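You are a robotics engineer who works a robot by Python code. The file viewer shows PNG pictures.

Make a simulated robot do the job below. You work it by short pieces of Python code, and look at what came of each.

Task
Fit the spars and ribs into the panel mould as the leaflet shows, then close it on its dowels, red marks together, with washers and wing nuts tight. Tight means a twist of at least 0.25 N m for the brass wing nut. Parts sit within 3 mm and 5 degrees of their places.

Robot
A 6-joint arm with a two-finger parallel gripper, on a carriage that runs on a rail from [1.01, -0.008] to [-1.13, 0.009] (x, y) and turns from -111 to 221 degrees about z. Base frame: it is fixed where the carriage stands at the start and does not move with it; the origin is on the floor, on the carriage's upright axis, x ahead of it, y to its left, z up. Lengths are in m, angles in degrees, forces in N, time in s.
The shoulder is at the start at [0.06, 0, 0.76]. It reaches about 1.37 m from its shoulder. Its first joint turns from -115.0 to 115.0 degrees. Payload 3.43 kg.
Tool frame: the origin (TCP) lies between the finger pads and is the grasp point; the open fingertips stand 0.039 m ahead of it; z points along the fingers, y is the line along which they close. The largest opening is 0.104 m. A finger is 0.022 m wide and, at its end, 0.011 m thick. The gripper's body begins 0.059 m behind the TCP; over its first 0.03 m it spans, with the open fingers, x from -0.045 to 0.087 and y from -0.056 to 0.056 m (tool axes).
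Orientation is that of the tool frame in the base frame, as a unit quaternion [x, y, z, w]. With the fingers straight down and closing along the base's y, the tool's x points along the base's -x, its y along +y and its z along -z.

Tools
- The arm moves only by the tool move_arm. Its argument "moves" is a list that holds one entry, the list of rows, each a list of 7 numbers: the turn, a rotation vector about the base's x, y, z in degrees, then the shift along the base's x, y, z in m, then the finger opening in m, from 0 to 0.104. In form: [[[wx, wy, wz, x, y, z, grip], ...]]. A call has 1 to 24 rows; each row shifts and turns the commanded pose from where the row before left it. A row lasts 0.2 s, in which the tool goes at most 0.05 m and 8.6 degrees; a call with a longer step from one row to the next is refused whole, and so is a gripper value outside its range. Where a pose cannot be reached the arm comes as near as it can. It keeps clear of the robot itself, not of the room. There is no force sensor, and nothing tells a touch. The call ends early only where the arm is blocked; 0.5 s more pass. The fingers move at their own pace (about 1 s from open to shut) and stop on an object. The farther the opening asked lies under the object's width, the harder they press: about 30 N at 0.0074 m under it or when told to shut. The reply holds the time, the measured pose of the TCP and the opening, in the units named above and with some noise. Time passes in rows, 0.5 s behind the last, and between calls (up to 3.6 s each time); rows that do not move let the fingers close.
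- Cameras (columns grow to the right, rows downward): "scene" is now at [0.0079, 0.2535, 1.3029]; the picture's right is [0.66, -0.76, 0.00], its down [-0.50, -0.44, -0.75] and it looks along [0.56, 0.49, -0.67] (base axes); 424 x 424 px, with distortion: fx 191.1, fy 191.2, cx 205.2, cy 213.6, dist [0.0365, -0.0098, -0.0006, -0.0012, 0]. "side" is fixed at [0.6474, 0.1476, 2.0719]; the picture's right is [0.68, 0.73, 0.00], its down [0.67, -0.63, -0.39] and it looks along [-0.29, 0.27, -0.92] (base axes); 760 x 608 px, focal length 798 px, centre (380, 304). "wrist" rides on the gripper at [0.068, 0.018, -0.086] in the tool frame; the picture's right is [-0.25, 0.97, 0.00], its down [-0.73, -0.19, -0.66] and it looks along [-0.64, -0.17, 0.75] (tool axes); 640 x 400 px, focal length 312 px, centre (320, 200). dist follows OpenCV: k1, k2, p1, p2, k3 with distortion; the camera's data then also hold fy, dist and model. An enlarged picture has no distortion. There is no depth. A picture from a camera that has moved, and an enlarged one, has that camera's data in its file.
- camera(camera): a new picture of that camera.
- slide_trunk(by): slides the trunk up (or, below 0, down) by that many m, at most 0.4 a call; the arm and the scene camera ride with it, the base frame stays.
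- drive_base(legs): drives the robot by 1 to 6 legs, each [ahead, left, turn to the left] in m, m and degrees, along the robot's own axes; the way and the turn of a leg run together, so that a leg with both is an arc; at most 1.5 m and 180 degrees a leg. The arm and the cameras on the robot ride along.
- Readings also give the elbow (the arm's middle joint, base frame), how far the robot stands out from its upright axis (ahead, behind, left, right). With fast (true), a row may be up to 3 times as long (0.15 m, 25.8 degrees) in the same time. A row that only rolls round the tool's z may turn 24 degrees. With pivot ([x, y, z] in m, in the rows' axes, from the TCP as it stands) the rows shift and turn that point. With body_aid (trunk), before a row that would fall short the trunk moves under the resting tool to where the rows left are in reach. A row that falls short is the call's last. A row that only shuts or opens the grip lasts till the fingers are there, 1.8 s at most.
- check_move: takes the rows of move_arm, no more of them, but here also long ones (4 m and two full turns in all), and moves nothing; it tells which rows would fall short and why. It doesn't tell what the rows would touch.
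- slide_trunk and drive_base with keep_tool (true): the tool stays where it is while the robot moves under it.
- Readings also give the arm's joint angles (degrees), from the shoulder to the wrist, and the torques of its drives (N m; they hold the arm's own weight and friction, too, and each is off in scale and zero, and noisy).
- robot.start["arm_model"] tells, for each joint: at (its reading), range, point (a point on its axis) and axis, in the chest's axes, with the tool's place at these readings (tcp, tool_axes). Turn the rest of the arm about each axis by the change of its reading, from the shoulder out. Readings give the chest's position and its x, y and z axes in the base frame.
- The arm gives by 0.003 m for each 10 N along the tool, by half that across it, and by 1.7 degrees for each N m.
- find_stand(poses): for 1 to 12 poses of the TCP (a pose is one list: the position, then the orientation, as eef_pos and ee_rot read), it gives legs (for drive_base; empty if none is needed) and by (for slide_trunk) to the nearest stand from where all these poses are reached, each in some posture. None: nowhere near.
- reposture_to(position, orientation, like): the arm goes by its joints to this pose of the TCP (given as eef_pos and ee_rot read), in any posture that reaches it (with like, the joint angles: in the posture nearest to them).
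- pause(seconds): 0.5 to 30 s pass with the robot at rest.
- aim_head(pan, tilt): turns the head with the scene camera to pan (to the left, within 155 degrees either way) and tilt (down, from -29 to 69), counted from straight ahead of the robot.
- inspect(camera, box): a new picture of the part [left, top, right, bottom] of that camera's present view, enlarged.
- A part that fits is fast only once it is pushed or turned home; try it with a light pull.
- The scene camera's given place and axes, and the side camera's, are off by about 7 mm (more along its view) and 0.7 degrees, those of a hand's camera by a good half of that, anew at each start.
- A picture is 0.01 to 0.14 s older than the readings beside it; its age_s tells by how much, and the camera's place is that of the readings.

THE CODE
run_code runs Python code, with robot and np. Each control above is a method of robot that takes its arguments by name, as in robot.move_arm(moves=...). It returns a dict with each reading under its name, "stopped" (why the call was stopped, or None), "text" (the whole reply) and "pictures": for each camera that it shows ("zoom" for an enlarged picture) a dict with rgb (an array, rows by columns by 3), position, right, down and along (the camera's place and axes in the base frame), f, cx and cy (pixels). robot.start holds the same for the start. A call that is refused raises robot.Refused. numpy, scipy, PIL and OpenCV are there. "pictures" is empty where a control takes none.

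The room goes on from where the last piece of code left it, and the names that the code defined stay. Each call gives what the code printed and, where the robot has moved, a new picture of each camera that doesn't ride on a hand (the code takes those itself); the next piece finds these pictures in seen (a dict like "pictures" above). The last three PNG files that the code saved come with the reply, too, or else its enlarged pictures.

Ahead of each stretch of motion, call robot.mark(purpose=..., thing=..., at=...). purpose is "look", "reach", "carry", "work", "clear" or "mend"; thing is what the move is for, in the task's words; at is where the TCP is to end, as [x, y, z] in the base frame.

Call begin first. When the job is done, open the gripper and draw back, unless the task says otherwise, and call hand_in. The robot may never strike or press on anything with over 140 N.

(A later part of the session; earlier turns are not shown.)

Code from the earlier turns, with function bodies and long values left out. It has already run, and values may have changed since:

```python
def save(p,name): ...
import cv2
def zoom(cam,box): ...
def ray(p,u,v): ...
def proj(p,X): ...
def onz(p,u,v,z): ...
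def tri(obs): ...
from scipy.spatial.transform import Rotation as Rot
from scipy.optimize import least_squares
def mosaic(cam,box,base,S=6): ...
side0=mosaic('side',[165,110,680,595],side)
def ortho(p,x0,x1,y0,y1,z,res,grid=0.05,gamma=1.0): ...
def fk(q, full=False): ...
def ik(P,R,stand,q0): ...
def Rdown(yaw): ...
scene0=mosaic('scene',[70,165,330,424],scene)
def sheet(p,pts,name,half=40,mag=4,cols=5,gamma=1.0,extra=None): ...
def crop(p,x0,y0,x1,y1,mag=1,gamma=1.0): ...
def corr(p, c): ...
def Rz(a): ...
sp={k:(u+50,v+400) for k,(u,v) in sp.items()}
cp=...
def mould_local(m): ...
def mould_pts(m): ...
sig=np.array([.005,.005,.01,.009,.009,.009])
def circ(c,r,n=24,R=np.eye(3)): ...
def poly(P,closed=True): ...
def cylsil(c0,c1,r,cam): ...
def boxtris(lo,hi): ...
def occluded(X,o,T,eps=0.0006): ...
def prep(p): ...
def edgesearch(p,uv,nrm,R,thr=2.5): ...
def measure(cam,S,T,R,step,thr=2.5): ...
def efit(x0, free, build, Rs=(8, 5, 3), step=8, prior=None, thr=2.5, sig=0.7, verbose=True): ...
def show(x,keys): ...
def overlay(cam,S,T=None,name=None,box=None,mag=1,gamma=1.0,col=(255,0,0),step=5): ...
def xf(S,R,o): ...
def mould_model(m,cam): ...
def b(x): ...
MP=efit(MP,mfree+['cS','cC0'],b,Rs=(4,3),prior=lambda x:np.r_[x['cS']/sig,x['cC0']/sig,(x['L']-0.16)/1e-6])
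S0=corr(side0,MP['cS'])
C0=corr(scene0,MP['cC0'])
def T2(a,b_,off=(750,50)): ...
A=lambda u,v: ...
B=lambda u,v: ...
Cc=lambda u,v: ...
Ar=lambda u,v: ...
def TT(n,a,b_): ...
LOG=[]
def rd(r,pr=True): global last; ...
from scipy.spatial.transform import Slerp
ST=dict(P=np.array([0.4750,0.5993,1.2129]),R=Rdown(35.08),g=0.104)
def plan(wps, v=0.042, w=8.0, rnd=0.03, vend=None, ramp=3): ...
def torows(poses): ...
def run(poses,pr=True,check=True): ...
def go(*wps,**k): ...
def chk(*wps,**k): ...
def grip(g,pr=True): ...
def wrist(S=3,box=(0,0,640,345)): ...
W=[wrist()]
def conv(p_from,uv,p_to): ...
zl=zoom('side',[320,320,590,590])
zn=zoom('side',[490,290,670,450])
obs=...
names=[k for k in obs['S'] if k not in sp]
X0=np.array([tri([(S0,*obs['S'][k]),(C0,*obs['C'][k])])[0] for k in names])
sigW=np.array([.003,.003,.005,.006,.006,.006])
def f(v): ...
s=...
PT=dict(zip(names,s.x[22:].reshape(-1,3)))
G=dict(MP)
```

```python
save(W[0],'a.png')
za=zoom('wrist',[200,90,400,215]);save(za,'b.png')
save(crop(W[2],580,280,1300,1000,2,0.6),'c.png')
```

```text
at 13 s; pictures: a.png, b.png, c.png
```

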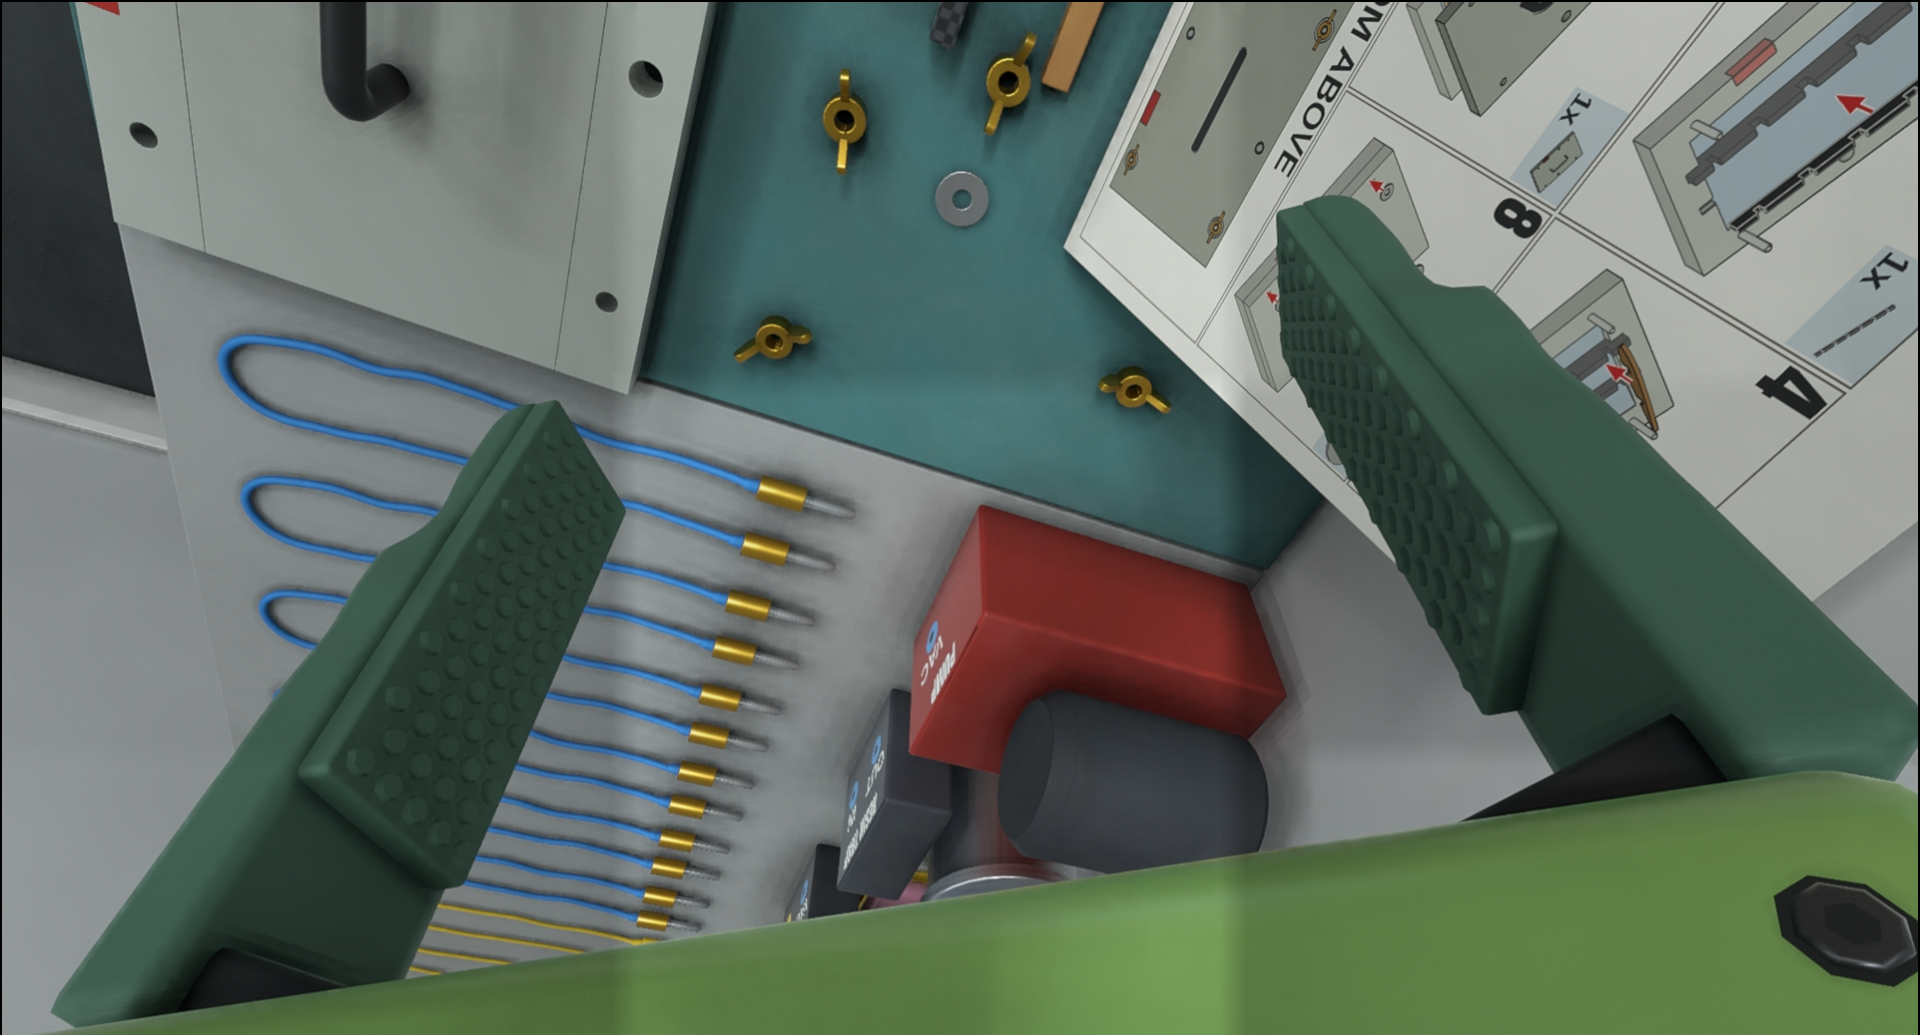

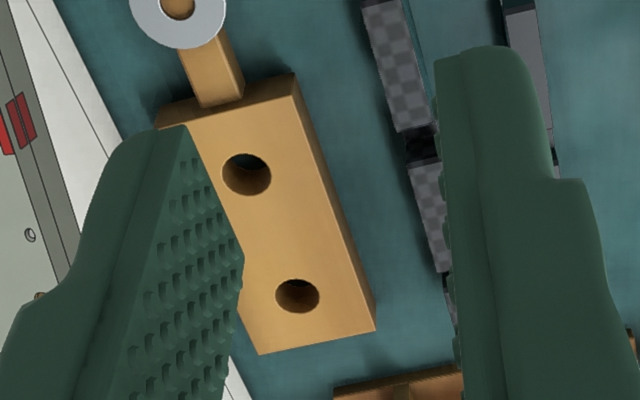

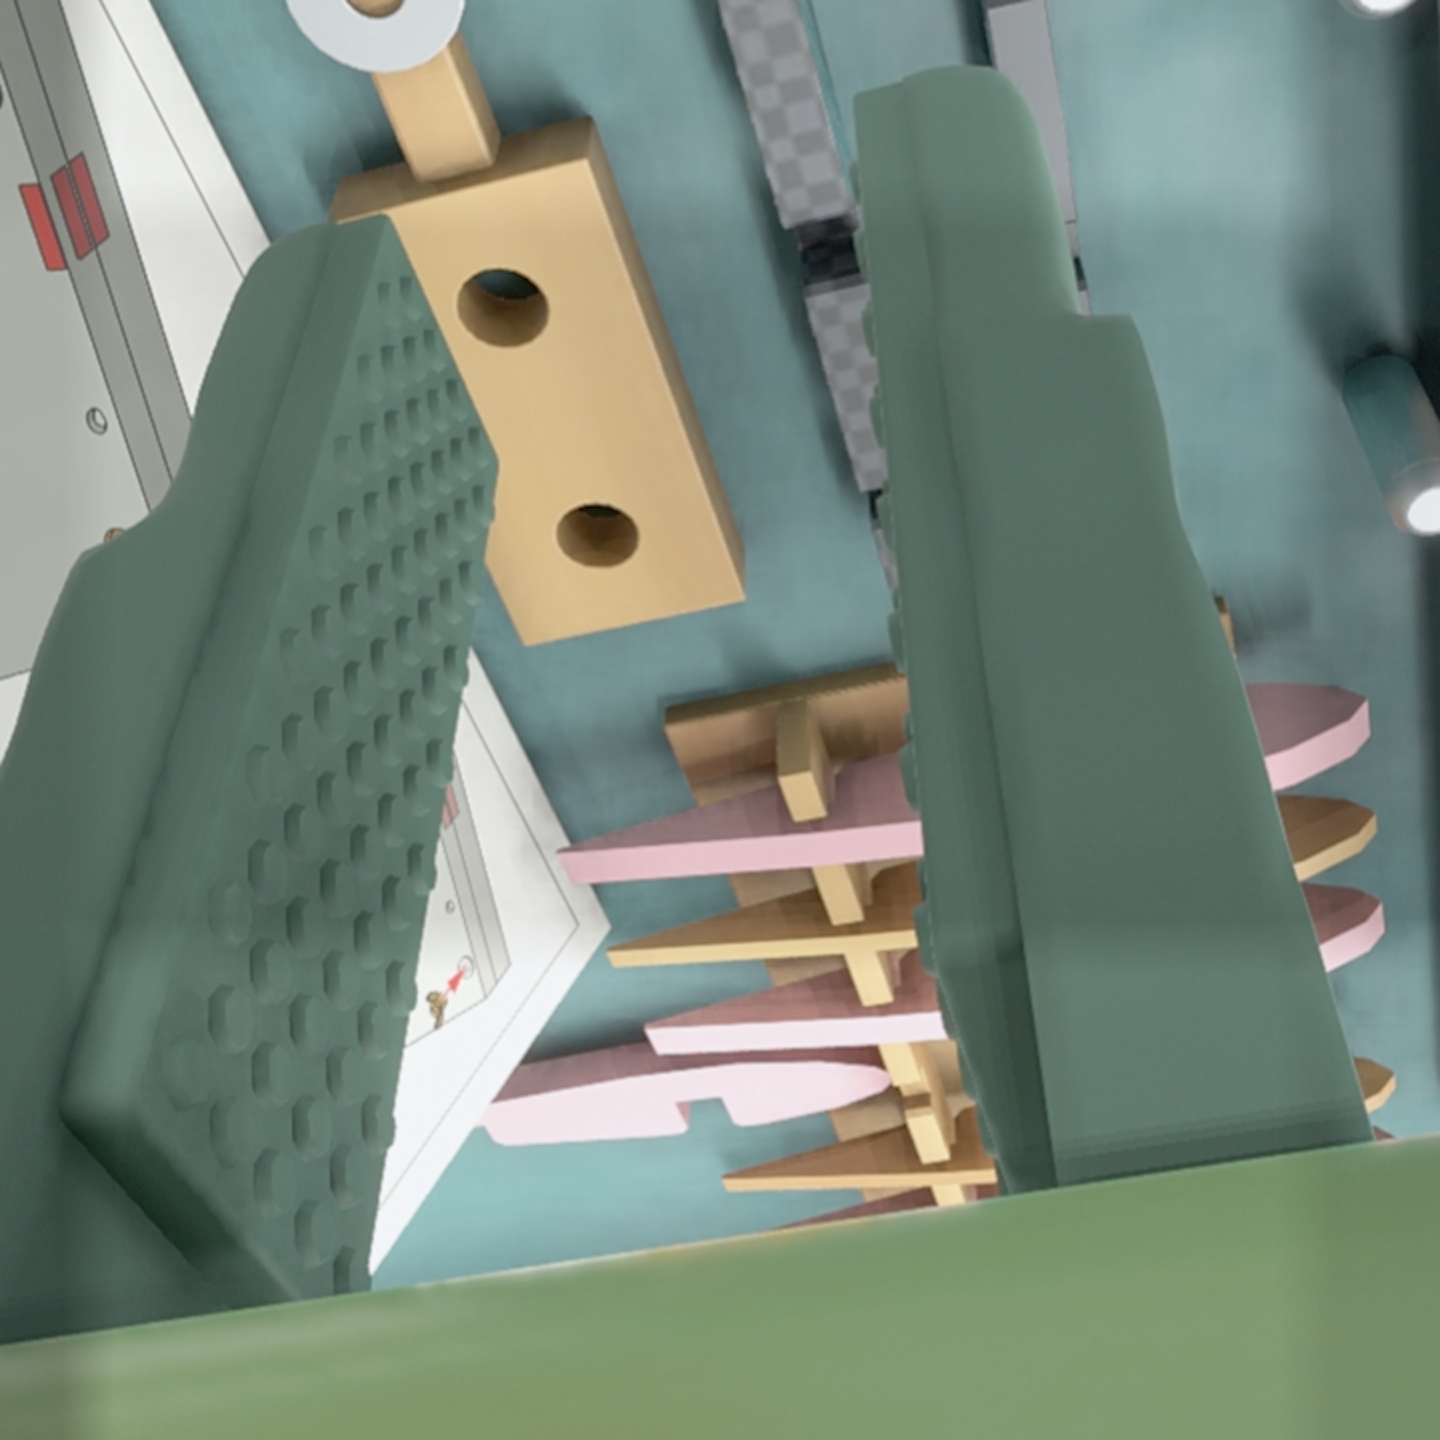

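```python
def camR(p):
    Rm=np.stack([p['right'],p['down'],p['along']],1);U,_,Vt=np.linalg.svd(Rm);return U@Vt
MS=[(w0p,w0r) for w0p,w0r in [(dict(position=np.array([0.9199,0.0542,1.1795]),right=np.array([0.2523,0.9677,-0.0002]),down=np.array([0.7298,-0.1902,0.6566]),along=np.array([0.6353,-0.1658,-0.7542])),robot.start)]]+[(w_,w_['rd']) for w_ in W]
def mount():
    Rs=[];ts=[]
    for p,r in MS:
        Rt=Rot.from_quat(r['ee_rot']).as_matrix();Rs.append(Rt.T@camR(p));ts.append(Rt.T@(p['position']-r['eef_pos']))
    Rm=Rot.from_matrix(np.array(Rs)).mean()
    return Rm.as_matrix(),np.mean(ts,0),(Rot.from_matrix(np.array(Rs))*Rm.inv()).as_rotvec(degrees=True),np.array(ts)
Rm,tm,dr,ts=mount();print(Rm,tm,dr,ts)
RM=Rm;TM=np.array([0.0680,0.0178,-0.0861])
def toolpose(p):
    Rt=camR(p)@RM.T;return p['position']-Rt@TM,Rt
for w_ in W:
    P_,R_=toolpose(w_);print(P_,(P_-w_['cmd'][0])*1000,Rot.from_matrix(R_@w_['cmd'][1].T).as_rotvec(degrees=True))
fobs=[(0,0.1039,-1,'tn',(556,401)),(0,0.1039,-1,'tf',(626,510)),(0,0.1039,1,'tn',(1277,211)),(0,0.1039,1,'tf',(1283,358)),(0,0.1039,-1,'rf',(462,884)),(0,0.1039,1,'rf',(1485,714)),
 (2,0.0299,-1,'tn',(774,387)),(2,0.0299,-1,'tf',(829,511)),(2,0.0299,1,'tn',(1007,327))]
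obs[0].update(nA=(1008,79))
def fing(c3,fp):
    r=[]
    for k,g,sgn,n,uv in fobs:
        P_,R_=toolpose(W[k]);x={'tn':fp[0],'tf':-fp[0],'rf':-fp[2]}[n];z=fp[3] if n=='rf' else 0.0387
        r.append((proj(corr(W[k],c3),P_+R_@[x,sgn*(g/2+fp[1]),z])-uv)/(2 if n!='rf' else 4))
    return np.concatenate(r)
def f2(v): return np.r_[f(v[:-4]),fing(v[16:22],v[-4:])]
s2=least_squares(f2,np.r_[s.x,0.01,0,0.011,-0.02],loss='soft_l1',x_scale='jac')
print(s2.x[:4],s2.x[4:10],s2.x[10:16],s2.x[16:22],s2.x[-4:]);print(np.sqrt(np.diag(np.linalg.inv(s2.jac.T@s2.jac)))[:22]);print(s2.fun[18:].round(1))
```

```text
[[-0.2526 -0.7294 -0.6358]
 [ 0.9676 -0.1901 -0.1663]
 [ 0.0004 -0.6572  0.7537]] [ 0.0683  0.018  -0.086 ] [[ 0.0921  0.0386 -0.0142]
 [-0.0652  0.0604 -0.0996]
 [-0.1074 -0.0059  0.0272]
 [ 0.0805 -0.0931  0.0866]] [[ 0.0688  0.0183 -0.0864]
 [ 0.0684  0.018  -0.0856]
 [ 0.0685  0.0177 -0.0855]
 [ 0.0675  0.0179 -0.0866]]
[0.4742 0.6    1.2124] [-0.7708  0.6907 -0.4918] [0.0187 0.0869 0.042 ]
[0.4147 0.5969 1.1405] [-0.2654 -0.0645  0.4812] [-0.005  -0.0583  0.0392]
[0.348  0.6056 1.03  ] [-0.0225 -0.4055  0.0278] [-0.0341 -0.1364 -0.0449]
[ 0.1617  0.4074  0.8923 -0.3136] [-0.0018 -0.0009 -0.007  -0.0041 -0.0031 -0.0033] [-0.0023 -0.0101  0.0094 -0.0036 -0.0138  0.0101] [ 0.0069  0.0008 -0.0012 -0.0227 -0.0001  0.0073] [ 0.0107  0.0021  0.0103 -0.031 ]
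[0.0005 0.0006 0.001  0.1581 0.0027 0.0026 0.0011 0.002  0.0021 0.0025 0.0014 0.0018 0.0006 0.0024 0.0023 0.0025 0.0004 0.0004 0.0009 0.0019 0.0023 0.0018]
[  0.2   0.2  -0.1   0.2   0.1  -0.1   0.1   0.1   0.3  -0.6   0.6  -0.4  -0.1  -0.6  -0.2  -0.   -1.7   0.3  -0.    0.   -0.3   0.3  -0.2  -0.2   0.5   0.
   0.3  -0.2   0.2  -0.2  -0.4   0.2   0.2   0.9   0.8   0.4   1.4  -1.5  -0.6   0.3  -2.   -0.2   0.4   0.7  -0.3   0.1  -0.1  -0.1   0.1  -0.2  -0.    0.1
   0.   -0.2   0.1  -0.1   0.1   0.2  -0.1  -0.1   0.3  -0.2  -0.2   0.2  -0.   -0.   -0.9  -0.5  -0.4   0.4  -0.4   0.3   0.6   0.4   0.5   0.3   0.2  -1.3
   1.5   1.3  -0.2  -0.5  -0.   -0.8  -3.8   0.3   0.4   1.1   0.2  -0.8   0.1   0.1  -0.3   0.7   0.1   0.2  -0.5  -0.3  -0.4   2.    0.3  -0.1  -0.1  -0.2
   0.6  -0.5   0.5  -0.1   0.4  -0.1   0.4  -0.1   0.    1.9  -0.6   0.1  -0.2  -0.    0.3  -0.3   0.2  -0.8  -0.2  -0.    0.3  -0.8   0.2   2.4   0.1  -1.6
   0.1  -0.4  -1.4   1.4  -1.    0.8  -1.4   0.7   0.6   2.7   0.2   0.2  -0.7  -0.4  -1.6   0.7   2.9 -21.2   1.  -23.9   0.2 -20.5]
at 13 s; pictures: none, as the robot has not moved
```

```python
def fing(c3,fp):
    r=[]
    for k,g,sgn,n,uv in fobs:
        P_,R_=toolpose(W[k]);x={'tn':fp[0],'tf':-fp[0],'rf':-fp[2]}[n];z=fp[3] if n=='rf' else 0.0387
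        if k==2: z+=fp[4]
        r.append((proj(corr(W[k],c3),P_+R_@[x,sgn*(g/2+fp[1]),z])-uv)/(2 if n!='rf' else 4))
    return np.concatenate(r)
def f2(v): return np.r_[f(v[:-5]),fing(v[16:22],v[-5:])]
s2=least_squares(f2,np.r_[s.x,0.01,0,0.011,-0.02,-0.012],loss='soft_l1',x_scale='jac')
print(s2.x[:4],s2.x[4:10],s2.x[10:16],s2.x[16:22],s2.x[-5:]);print(np.sqrt(np.diag(np.linalg.inv(s2.jac.T@s2.jac)))[:22]);print(s2.fun[-18:].round(1))
save(zoom('scene',[175,105,245,175]),'a.png');save(zoom('side',[420,170,560,290]),'b.png')
```

```text
[ 0.1613  0.4073  0.8908 -0.2445] [-0.0007 -0.0021 -0.0059 -0.0052 -0.0042 -0.0042] [-0.0022 -0.0085  0.0102 -0.0034 -0.0148  0.0096] [ 0.0061  0.0013  0.0007 -0.0185  0.0029  0.0079] [ 0.0108  0.0011  0.01   -0.0306 -0.0132]
[0.0005 0.0005 0.0008 0.1404 0.0027 0.0025 0.001  0.0019 0.002  0.0022 0.0014 0.0017 0.0005 0.0024 0.0022 0.0025 0.0003 0.0003 0.0007 0.0017 0.002  0.0016]
[ 0.1 -0.8  0.   0.2  0.2  1.3 -0.2 -0.  -0.4 -0.2 -0.6  0.4 -0.4 -0.5  0.   0.1  0.5  0.2]
at 13 s; pictures: a.png, b.png
```

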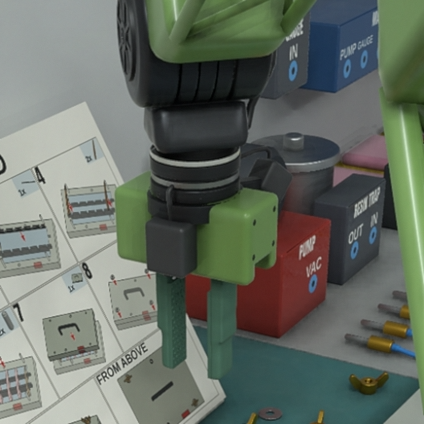

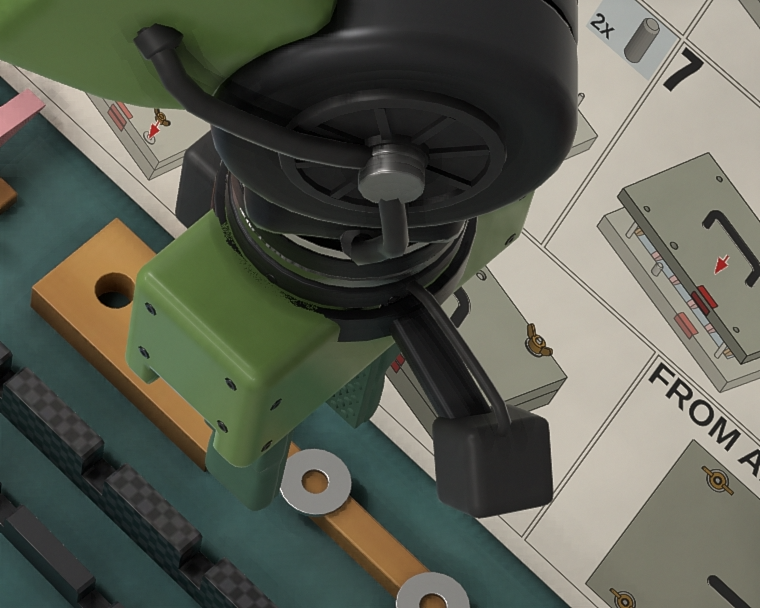

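```python
G['x'],G['y'],G['z'],G['yaw']=s2.x[:4];G['cS'],G['cC0'],G['cW']=s2.x[4:10],s2.x[10:16],s2.x[16:22];G['fp']=s2.x[-5:]
PT=dict(zip(names,s2.x[22:-5].reshape(-1,3)))
def pose6(v): return Rot.from_euler('ZYX',[v[3],v[4],v[5]],degrees=True).as_matrix() if len(v)==6 else Rz(v[3]),np.array(v[:3])
def spar_local(d):
    # d: half length, half width, height, slot pitch, foam slot half w, ply slot half w, slot depth ; origin bottom centre
    L,w,h,pit,sf,spy,dep=d
    cs=[(-2.5*pit,spy),(-1.5*pit,sf),(-.5*pit,sf),(.5*pit,sf),(1.5*pit,sf),(2.5*pit,spy)]
    xs=[-L]+[a for c,hw in cs for a in(c-hw,c+hw)]+[L]
    S=[];T=[boxtris((-L,-w,0),(L,w,h-dep))]
    for i in range(0,len(xs),2):
        a,b_=xs[i],xs[i+1];T.append(boxtris((a,-w,0),(b_,w,h-(0.0005))))
        for y in(-w,w): S.append([(a+0.002,y,h),(b_-0.002,y,h)])
        if i>0: S.append([(a,-w,h-0.002),(a,-w,h-dep)]);S.append([(a,w,h-0.002),(a,w,h-dep)])
        if i<12: S.append([(b_,-w,h-0.002),(b_,-w,h-dep)]);S.append([(b_,w,h-0.002),(b_,w,h-dep)])
    for c,hw in cs:
        for y in(-w,w): S.append([(c-hw,y,h-dep),(c+hw,y,h-dep)])
    for y in(-w,w):
        S.append([(-L,y,0),(L,y,0)])
        for x in(-L,L): S.append([(x,y,0),(x,y,h)])
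    for x in(-L,L):
        for z in(0,h): S.append([(x,-w,z),(x,w,z)])
    return np.array(S,float),np.concatenate(T)
def lid_local(x):
    L,Wd=0.16,0.11
    S=[poly([(-L,-Wd,0),(L,-Wd,0),(L,Wd,0),(-L,Wd,0)]),poly([(0.03,-0.109,0),(0.03,-0.095,0),(0.07,-0.095,0),(0.07,-0.109,0)],False)]
    for sx in(-1,1):
        for sy in(-1,1): S.append(circ((sx*0.115,sy*0.093,0),x['lr']))
    S.append(circ((0.015,0.093,0),x['lR']));S.append(circ((-0.045,-0.093,0),x['lR']))
    return np.concatenate(S)
G['lid']=np.r_[np.mean([PT[k] for k in('lFL','lFR','lNL','lNR')],0),np.degrees(np.arctan2(*(PT['lFR']-PT['lFL'])[[1,0]]))];G['lr']=0.005;G['lR']=0.0065
for k in('w1','w2','w3','w4','bh1','bh2','d1','d2'): G[k]=PT[k]
G.update(wo=0.012,wi=0.0045,bhr=0.0068,dr=0.0043)
def old2new(X):
    return Rz(G['yaw']-MP['yaw'])@(np.array(X)-[MP['x'],MP['y'],MP['z']])+[G['x'],G['y'],G['z']]
G['sp1']=np.r_[old2new([0.3485,0.606,0.8567]),-0.45];G['sp2']=np.r_[old2new([0.3335,0.573,0.8563]),-1.62]
G['sd1']=np.array([0.1393,0.005,0.020,0.045,0.0052,0.0032,0.010]);G['sd2']=np.array([0.1393,0.004,0.012,0.045,0.0052,0.0032,0.006])
def world_model(x,cam):
    S=[mould_model(x,cam),xf(lid_local(x),*pose6(x['lid']))]
    for k in('w1','w2','w3','w4'): S+=[circ(x[k],x['wo']),circ(x[k],x['wi'],16)]
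    for k in('bh1','bh2'): S.append(circ(x[k],x['bhr'],16))
    for k in('d1','d2'): S.append(circ(x[k],x['dr'],12))
    return np.concatenate(S)
def fingermask(p):
    # green hand pixels out
    hsv=cv2.cvtColor(p['rgb'],cv2.COLOR_RGB2HSV)
    m=((hsv[...,0]>30)&(hsv[...,0]<80)&(hsv[...,1]>70)).astype(np.uint8)
    m=cv2.morphologyEx(m,cv2.MORPH_OPEN,np.ones((9,9),np.uint8))
    p['mask']=cv2.dilate(m,np.ones((15,15),np.uint8))==0
for w_ in W: fingermask(w_)
for i in range(3): G['n%d'%i]=np.zeros(6)
sigN=np.array([.0002]*3+[.0004]*3)
def gcams(x): return [corr(side0,x['cS']),corr(scene0,x['cC0'])]+[corr(corr(W[i],x['cW']),x['n%d'%i]) for i in range(len(W))]
def gb(x): return [(c,world_model(x,c),None) for c in gcams(x)]
def gprior(x): return np.r_[x['cS']/sig,x['cC0']/sig,x['cW']/sigW,np.concatenate([x['n%d'%i]/sigN for i in range(len(W))]),fing(x['cW'],x['fp'])]
gfree=['x','y','z','yaw','cS','cC0','cW','fp','lid','lr','lR','w1','w2','w3','w4','bh1','bh2','d1','d2','wo','wi','bhr','dr','n0','n1','n2']
import time;t0=time.time()
G=efit(G,gfree,gb,Rs=(5,3),prior=gprior,step=10);show(G,gfree);print(G['_sd']['cW'],G['_sd']['z'],time.time()-t0)
for c,n in zip(gcams(G)[2:],'abc'):
    S=[world_model(G,c)]+[xf(spar_local(G['sd%d'%i])[0],*pose6(G['sp%d'%i])) for i in(1,2)]
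    overlay(c,np.concatenate(S),None,n+'.png') if n!='a' else None
```

```text
n [1665, 1213, 258, 192, 441] med [0.18, 0.17, 0.12, 0.13, 0.15]
{'x': 0.16141, 'y': 0.40774, 'z': 0.88988, 'yaw': -0.35207, 'cS': array([-0.0046,  0.0001, -0.0029, -0.0039, -0.001 , -0.0035]), 'cC0': array([-0.0026, -0.0079,  0.0114, -0.0032, -0.0138,  0.009 ]), 'cW': array([ 0.0063,  0.0019,  0.0018, -0.0132,  0.0016,  0.0075]), 'fp': array([ 0.0107,  0.0009,  0.0105, -0.0301, -0.0134]), 'lid': array([ 0.5194,  0.4076,  0.8838, -2.5383]), 'lr': 0.0049, 'lR': 0.00657, 'w1': array([0.3281, 0.6567, 0.872 ]), 'w2': array([0.3856, 0.6529, 0.8721]), 'w3': array([0.4371, 0.655 , 0.8721]), 'w4': array([0.5455, 0.6363, 0.8621]), 'bh1': array([0.233 , 0.6573, 0.8739]), 'bh2': array([0.278 , 0.6571, 0.8739]), 'd1': array([0.2193, 0.5287, 0.895 ]), 'd2': array([0.3043, 0.5313, 0.8955]), 'wo': 0.01206, 'wi': 0.00435, 'bhr': 0.00678, 'dr': 0.00452, 'n0': array([-0.0001,  0.0003, -0.0002, -0.0004, -0.0004, -0.0001]), 'n1': array([ 0.0002,  0.0001,  0.0001, -0.0002,  0.0002,  0.0002]), 'n2': array([-0.    , -0.0004,  0.0002,  0.0006,  0.0003, -0.0001])}
[0.0001 0.0002 0.0004 0.0006 0.0012 0.0013] 0.0004319444039351692 10.329650640487671
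at 13 s; pictures: b.png, c.png
```

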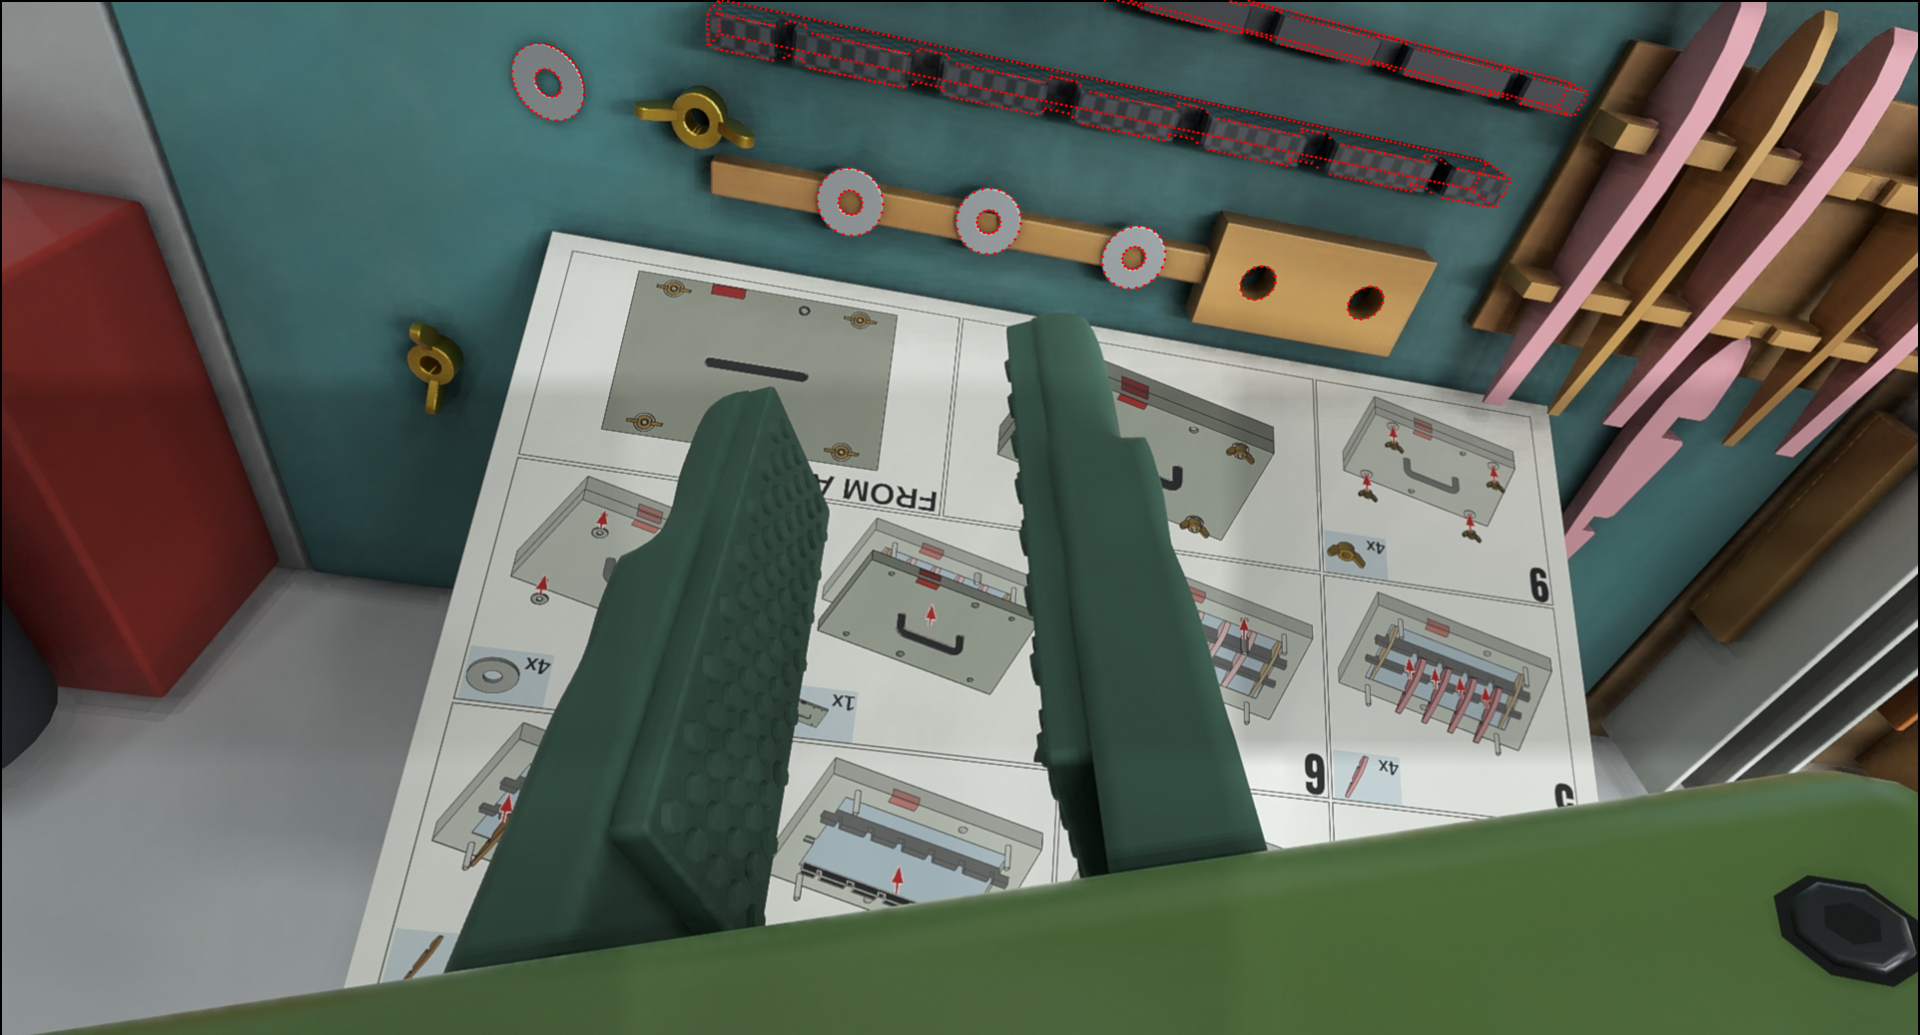

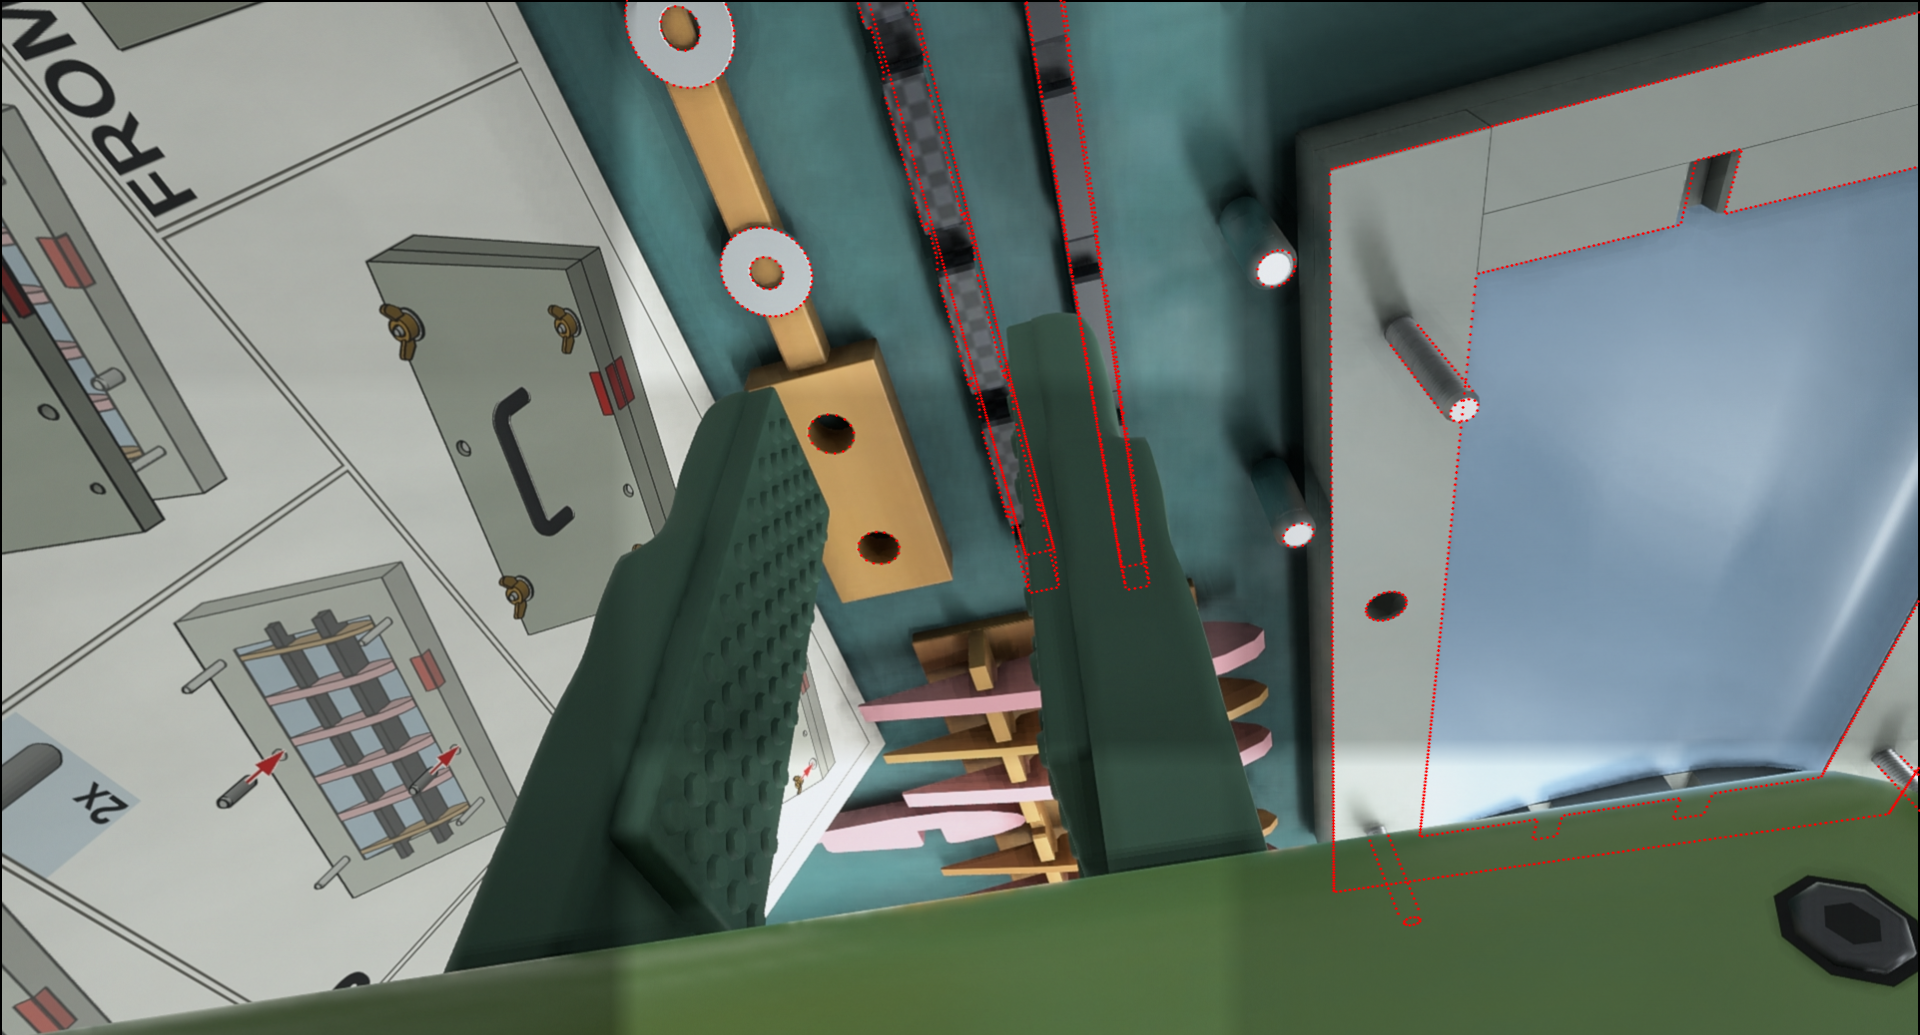

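```python
CAMS=gcams(G);S0,C0=CAMS[:2]
SPAR={}
for i in(1,2):
    x=dict(p=G['sp%d'%i].copy(),d=G['sd%d'%i].copy());x['p'][2]=0.860;x['d'][2]+=0.0015
    def b(x):
        S,T=spar_local(x['d']);R,o=pose6(x['p'])
        return [(c,xf(S,R,o),xf(T,R,o)) for c in CAMS[:2]+CAMS[3:]]
    x=efit(x,['p','d'],b,Rs=(6,4,3),step=5,thr=1.5,prior=lambda y:np.r_[(y['p'][2]-0.86)/0.0003]);show(x,['p','d']);print(x['_sd'])
    SPAR[i]=x
    ims=[overlay(c,S,T,None,'auto',gamma=0.6,mag=m) for (c,S,T),m in zip(b(x),(1.5,2.5,1.5))]
    save(ims[0],'ab'[i-1]+'.png')
    if i==1: save(ims[2],'c.png')
```

```text
n [610, 273, 459, 260] med [0.13, 0.23, 0.19, 0.15]
{'p': array([ 0.3478,  0.6066,  0.8605, -0.3811]), 'd': array([0.1392, 0.005 , 0.0218, 0.0459, 0.0051, 0.0036, 0.0121])}
{'p': array([0.    , 0.    , 0.    , 0.0048]), 'd': array([0.    , 0.    , 0.    , 0.    , 0.    , 0.0001, 0.0001])}
n [579, 268, 210, 201] med [0.15, 0.16, 0.37, 0.5]
{'p': array([ 0.3327,  0.5739,  0.8603, -1.6863]), 'd': array([0.1392, 0.004 , 0.0132, 0.046 , 0.005 , 0.0029, 0.0079])}
{'p': array([0.    , 0.    , 0.    , 0.0055]), 'd': array([0.    , 0.    , 0.0001, 0.    , 0.0001, 0.0001, 0.0001])}
at 13 s; pictures: a.png, c.png, b.png
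```

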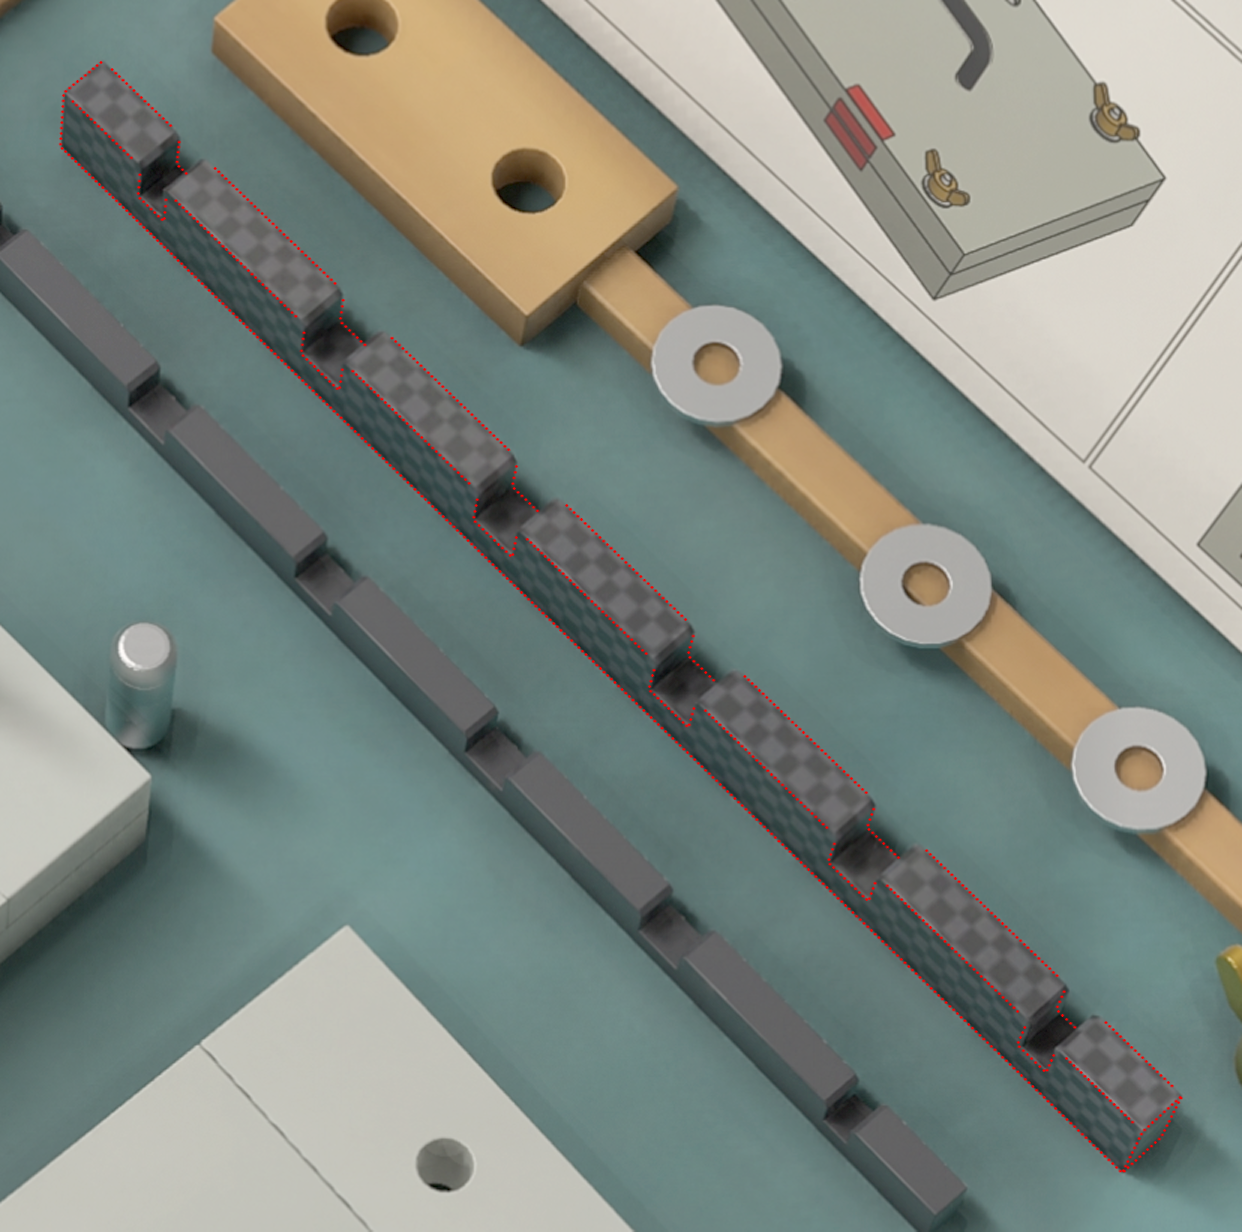

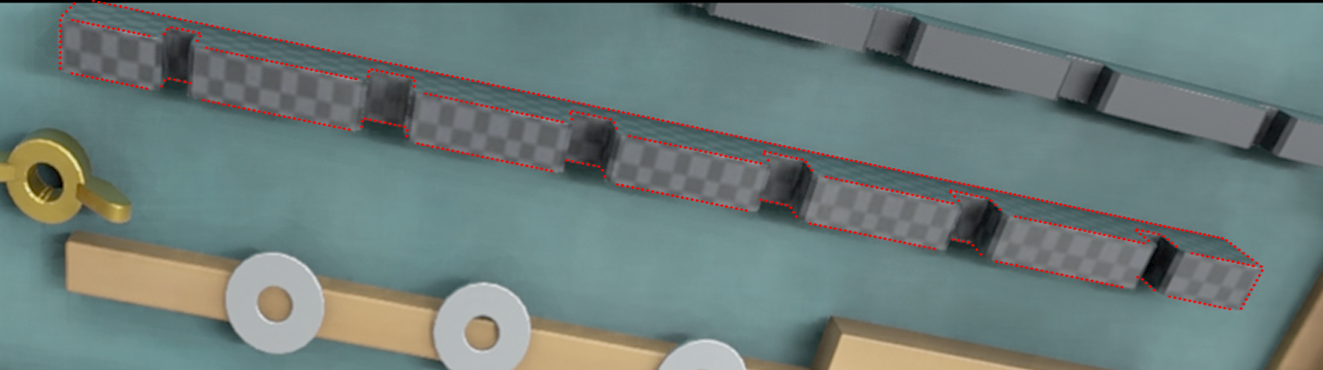

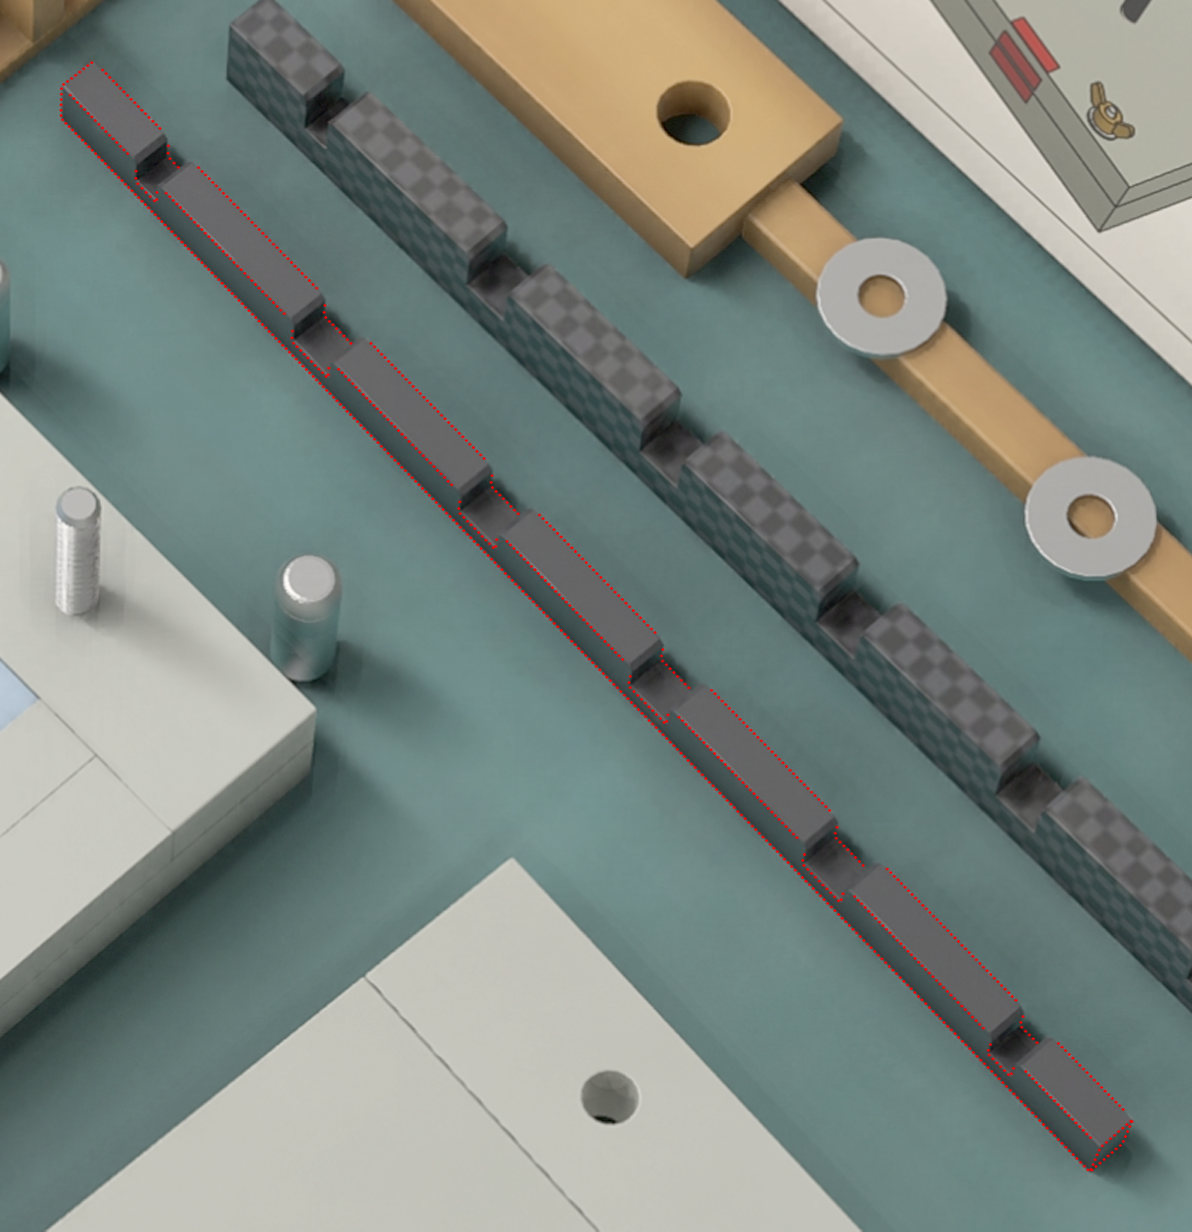

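```python
def addW():
    p=wrist();fingermask(p);W.append(p);MS.append((p,p['rd']));G['n%d'%(len(W)-1)]=np.zeros(6)
    P_,R_=toolpose(p);print('W',len(W)-1,'tool',P_,'-cmd mm',((P_-p['cmd'][0])*1000).round(2),'deg',Rot.from_matrix(R_@p['cmd'][1].T).as_rotvec(degrees=True).round(3))
    return p
go(([0.3478,0.6066,0.925],Rdown(180-0.38),0.019),v=0.03)
p=addW();c=corr(p,G['cW'])
S=[world_model(G,c)]+[xf(spar_local(SPAR[i]['d'])[0],*pose6(SPAR[i]['p'])) for i in(1,2)]
overlay(c,np.concatenate(S),None,'a.png')
```

```text
t 14.6 rows 6 stop None cmd [0.3478 0.6066 0.925 ] err mm [-0.3 -0.3  0. ] deg [-0.12 -0.23 -0.08] gap 0.0189 
   q [-7.9, 37.2, 0.0, 93.2, -0.2, 49.5, -136.4] tq [4.91, -58.02, 0.71, -8.89, -0.41, -0.48, 0.19] chest z 0.8803
W 3 tool [0.3476 0.6054 0.9255] -cmd mm [-0.21 -1.21  0.52] deg [-0.095 -0.211 -0.152]
at 15 s; pictures: scene, side, a.png
```

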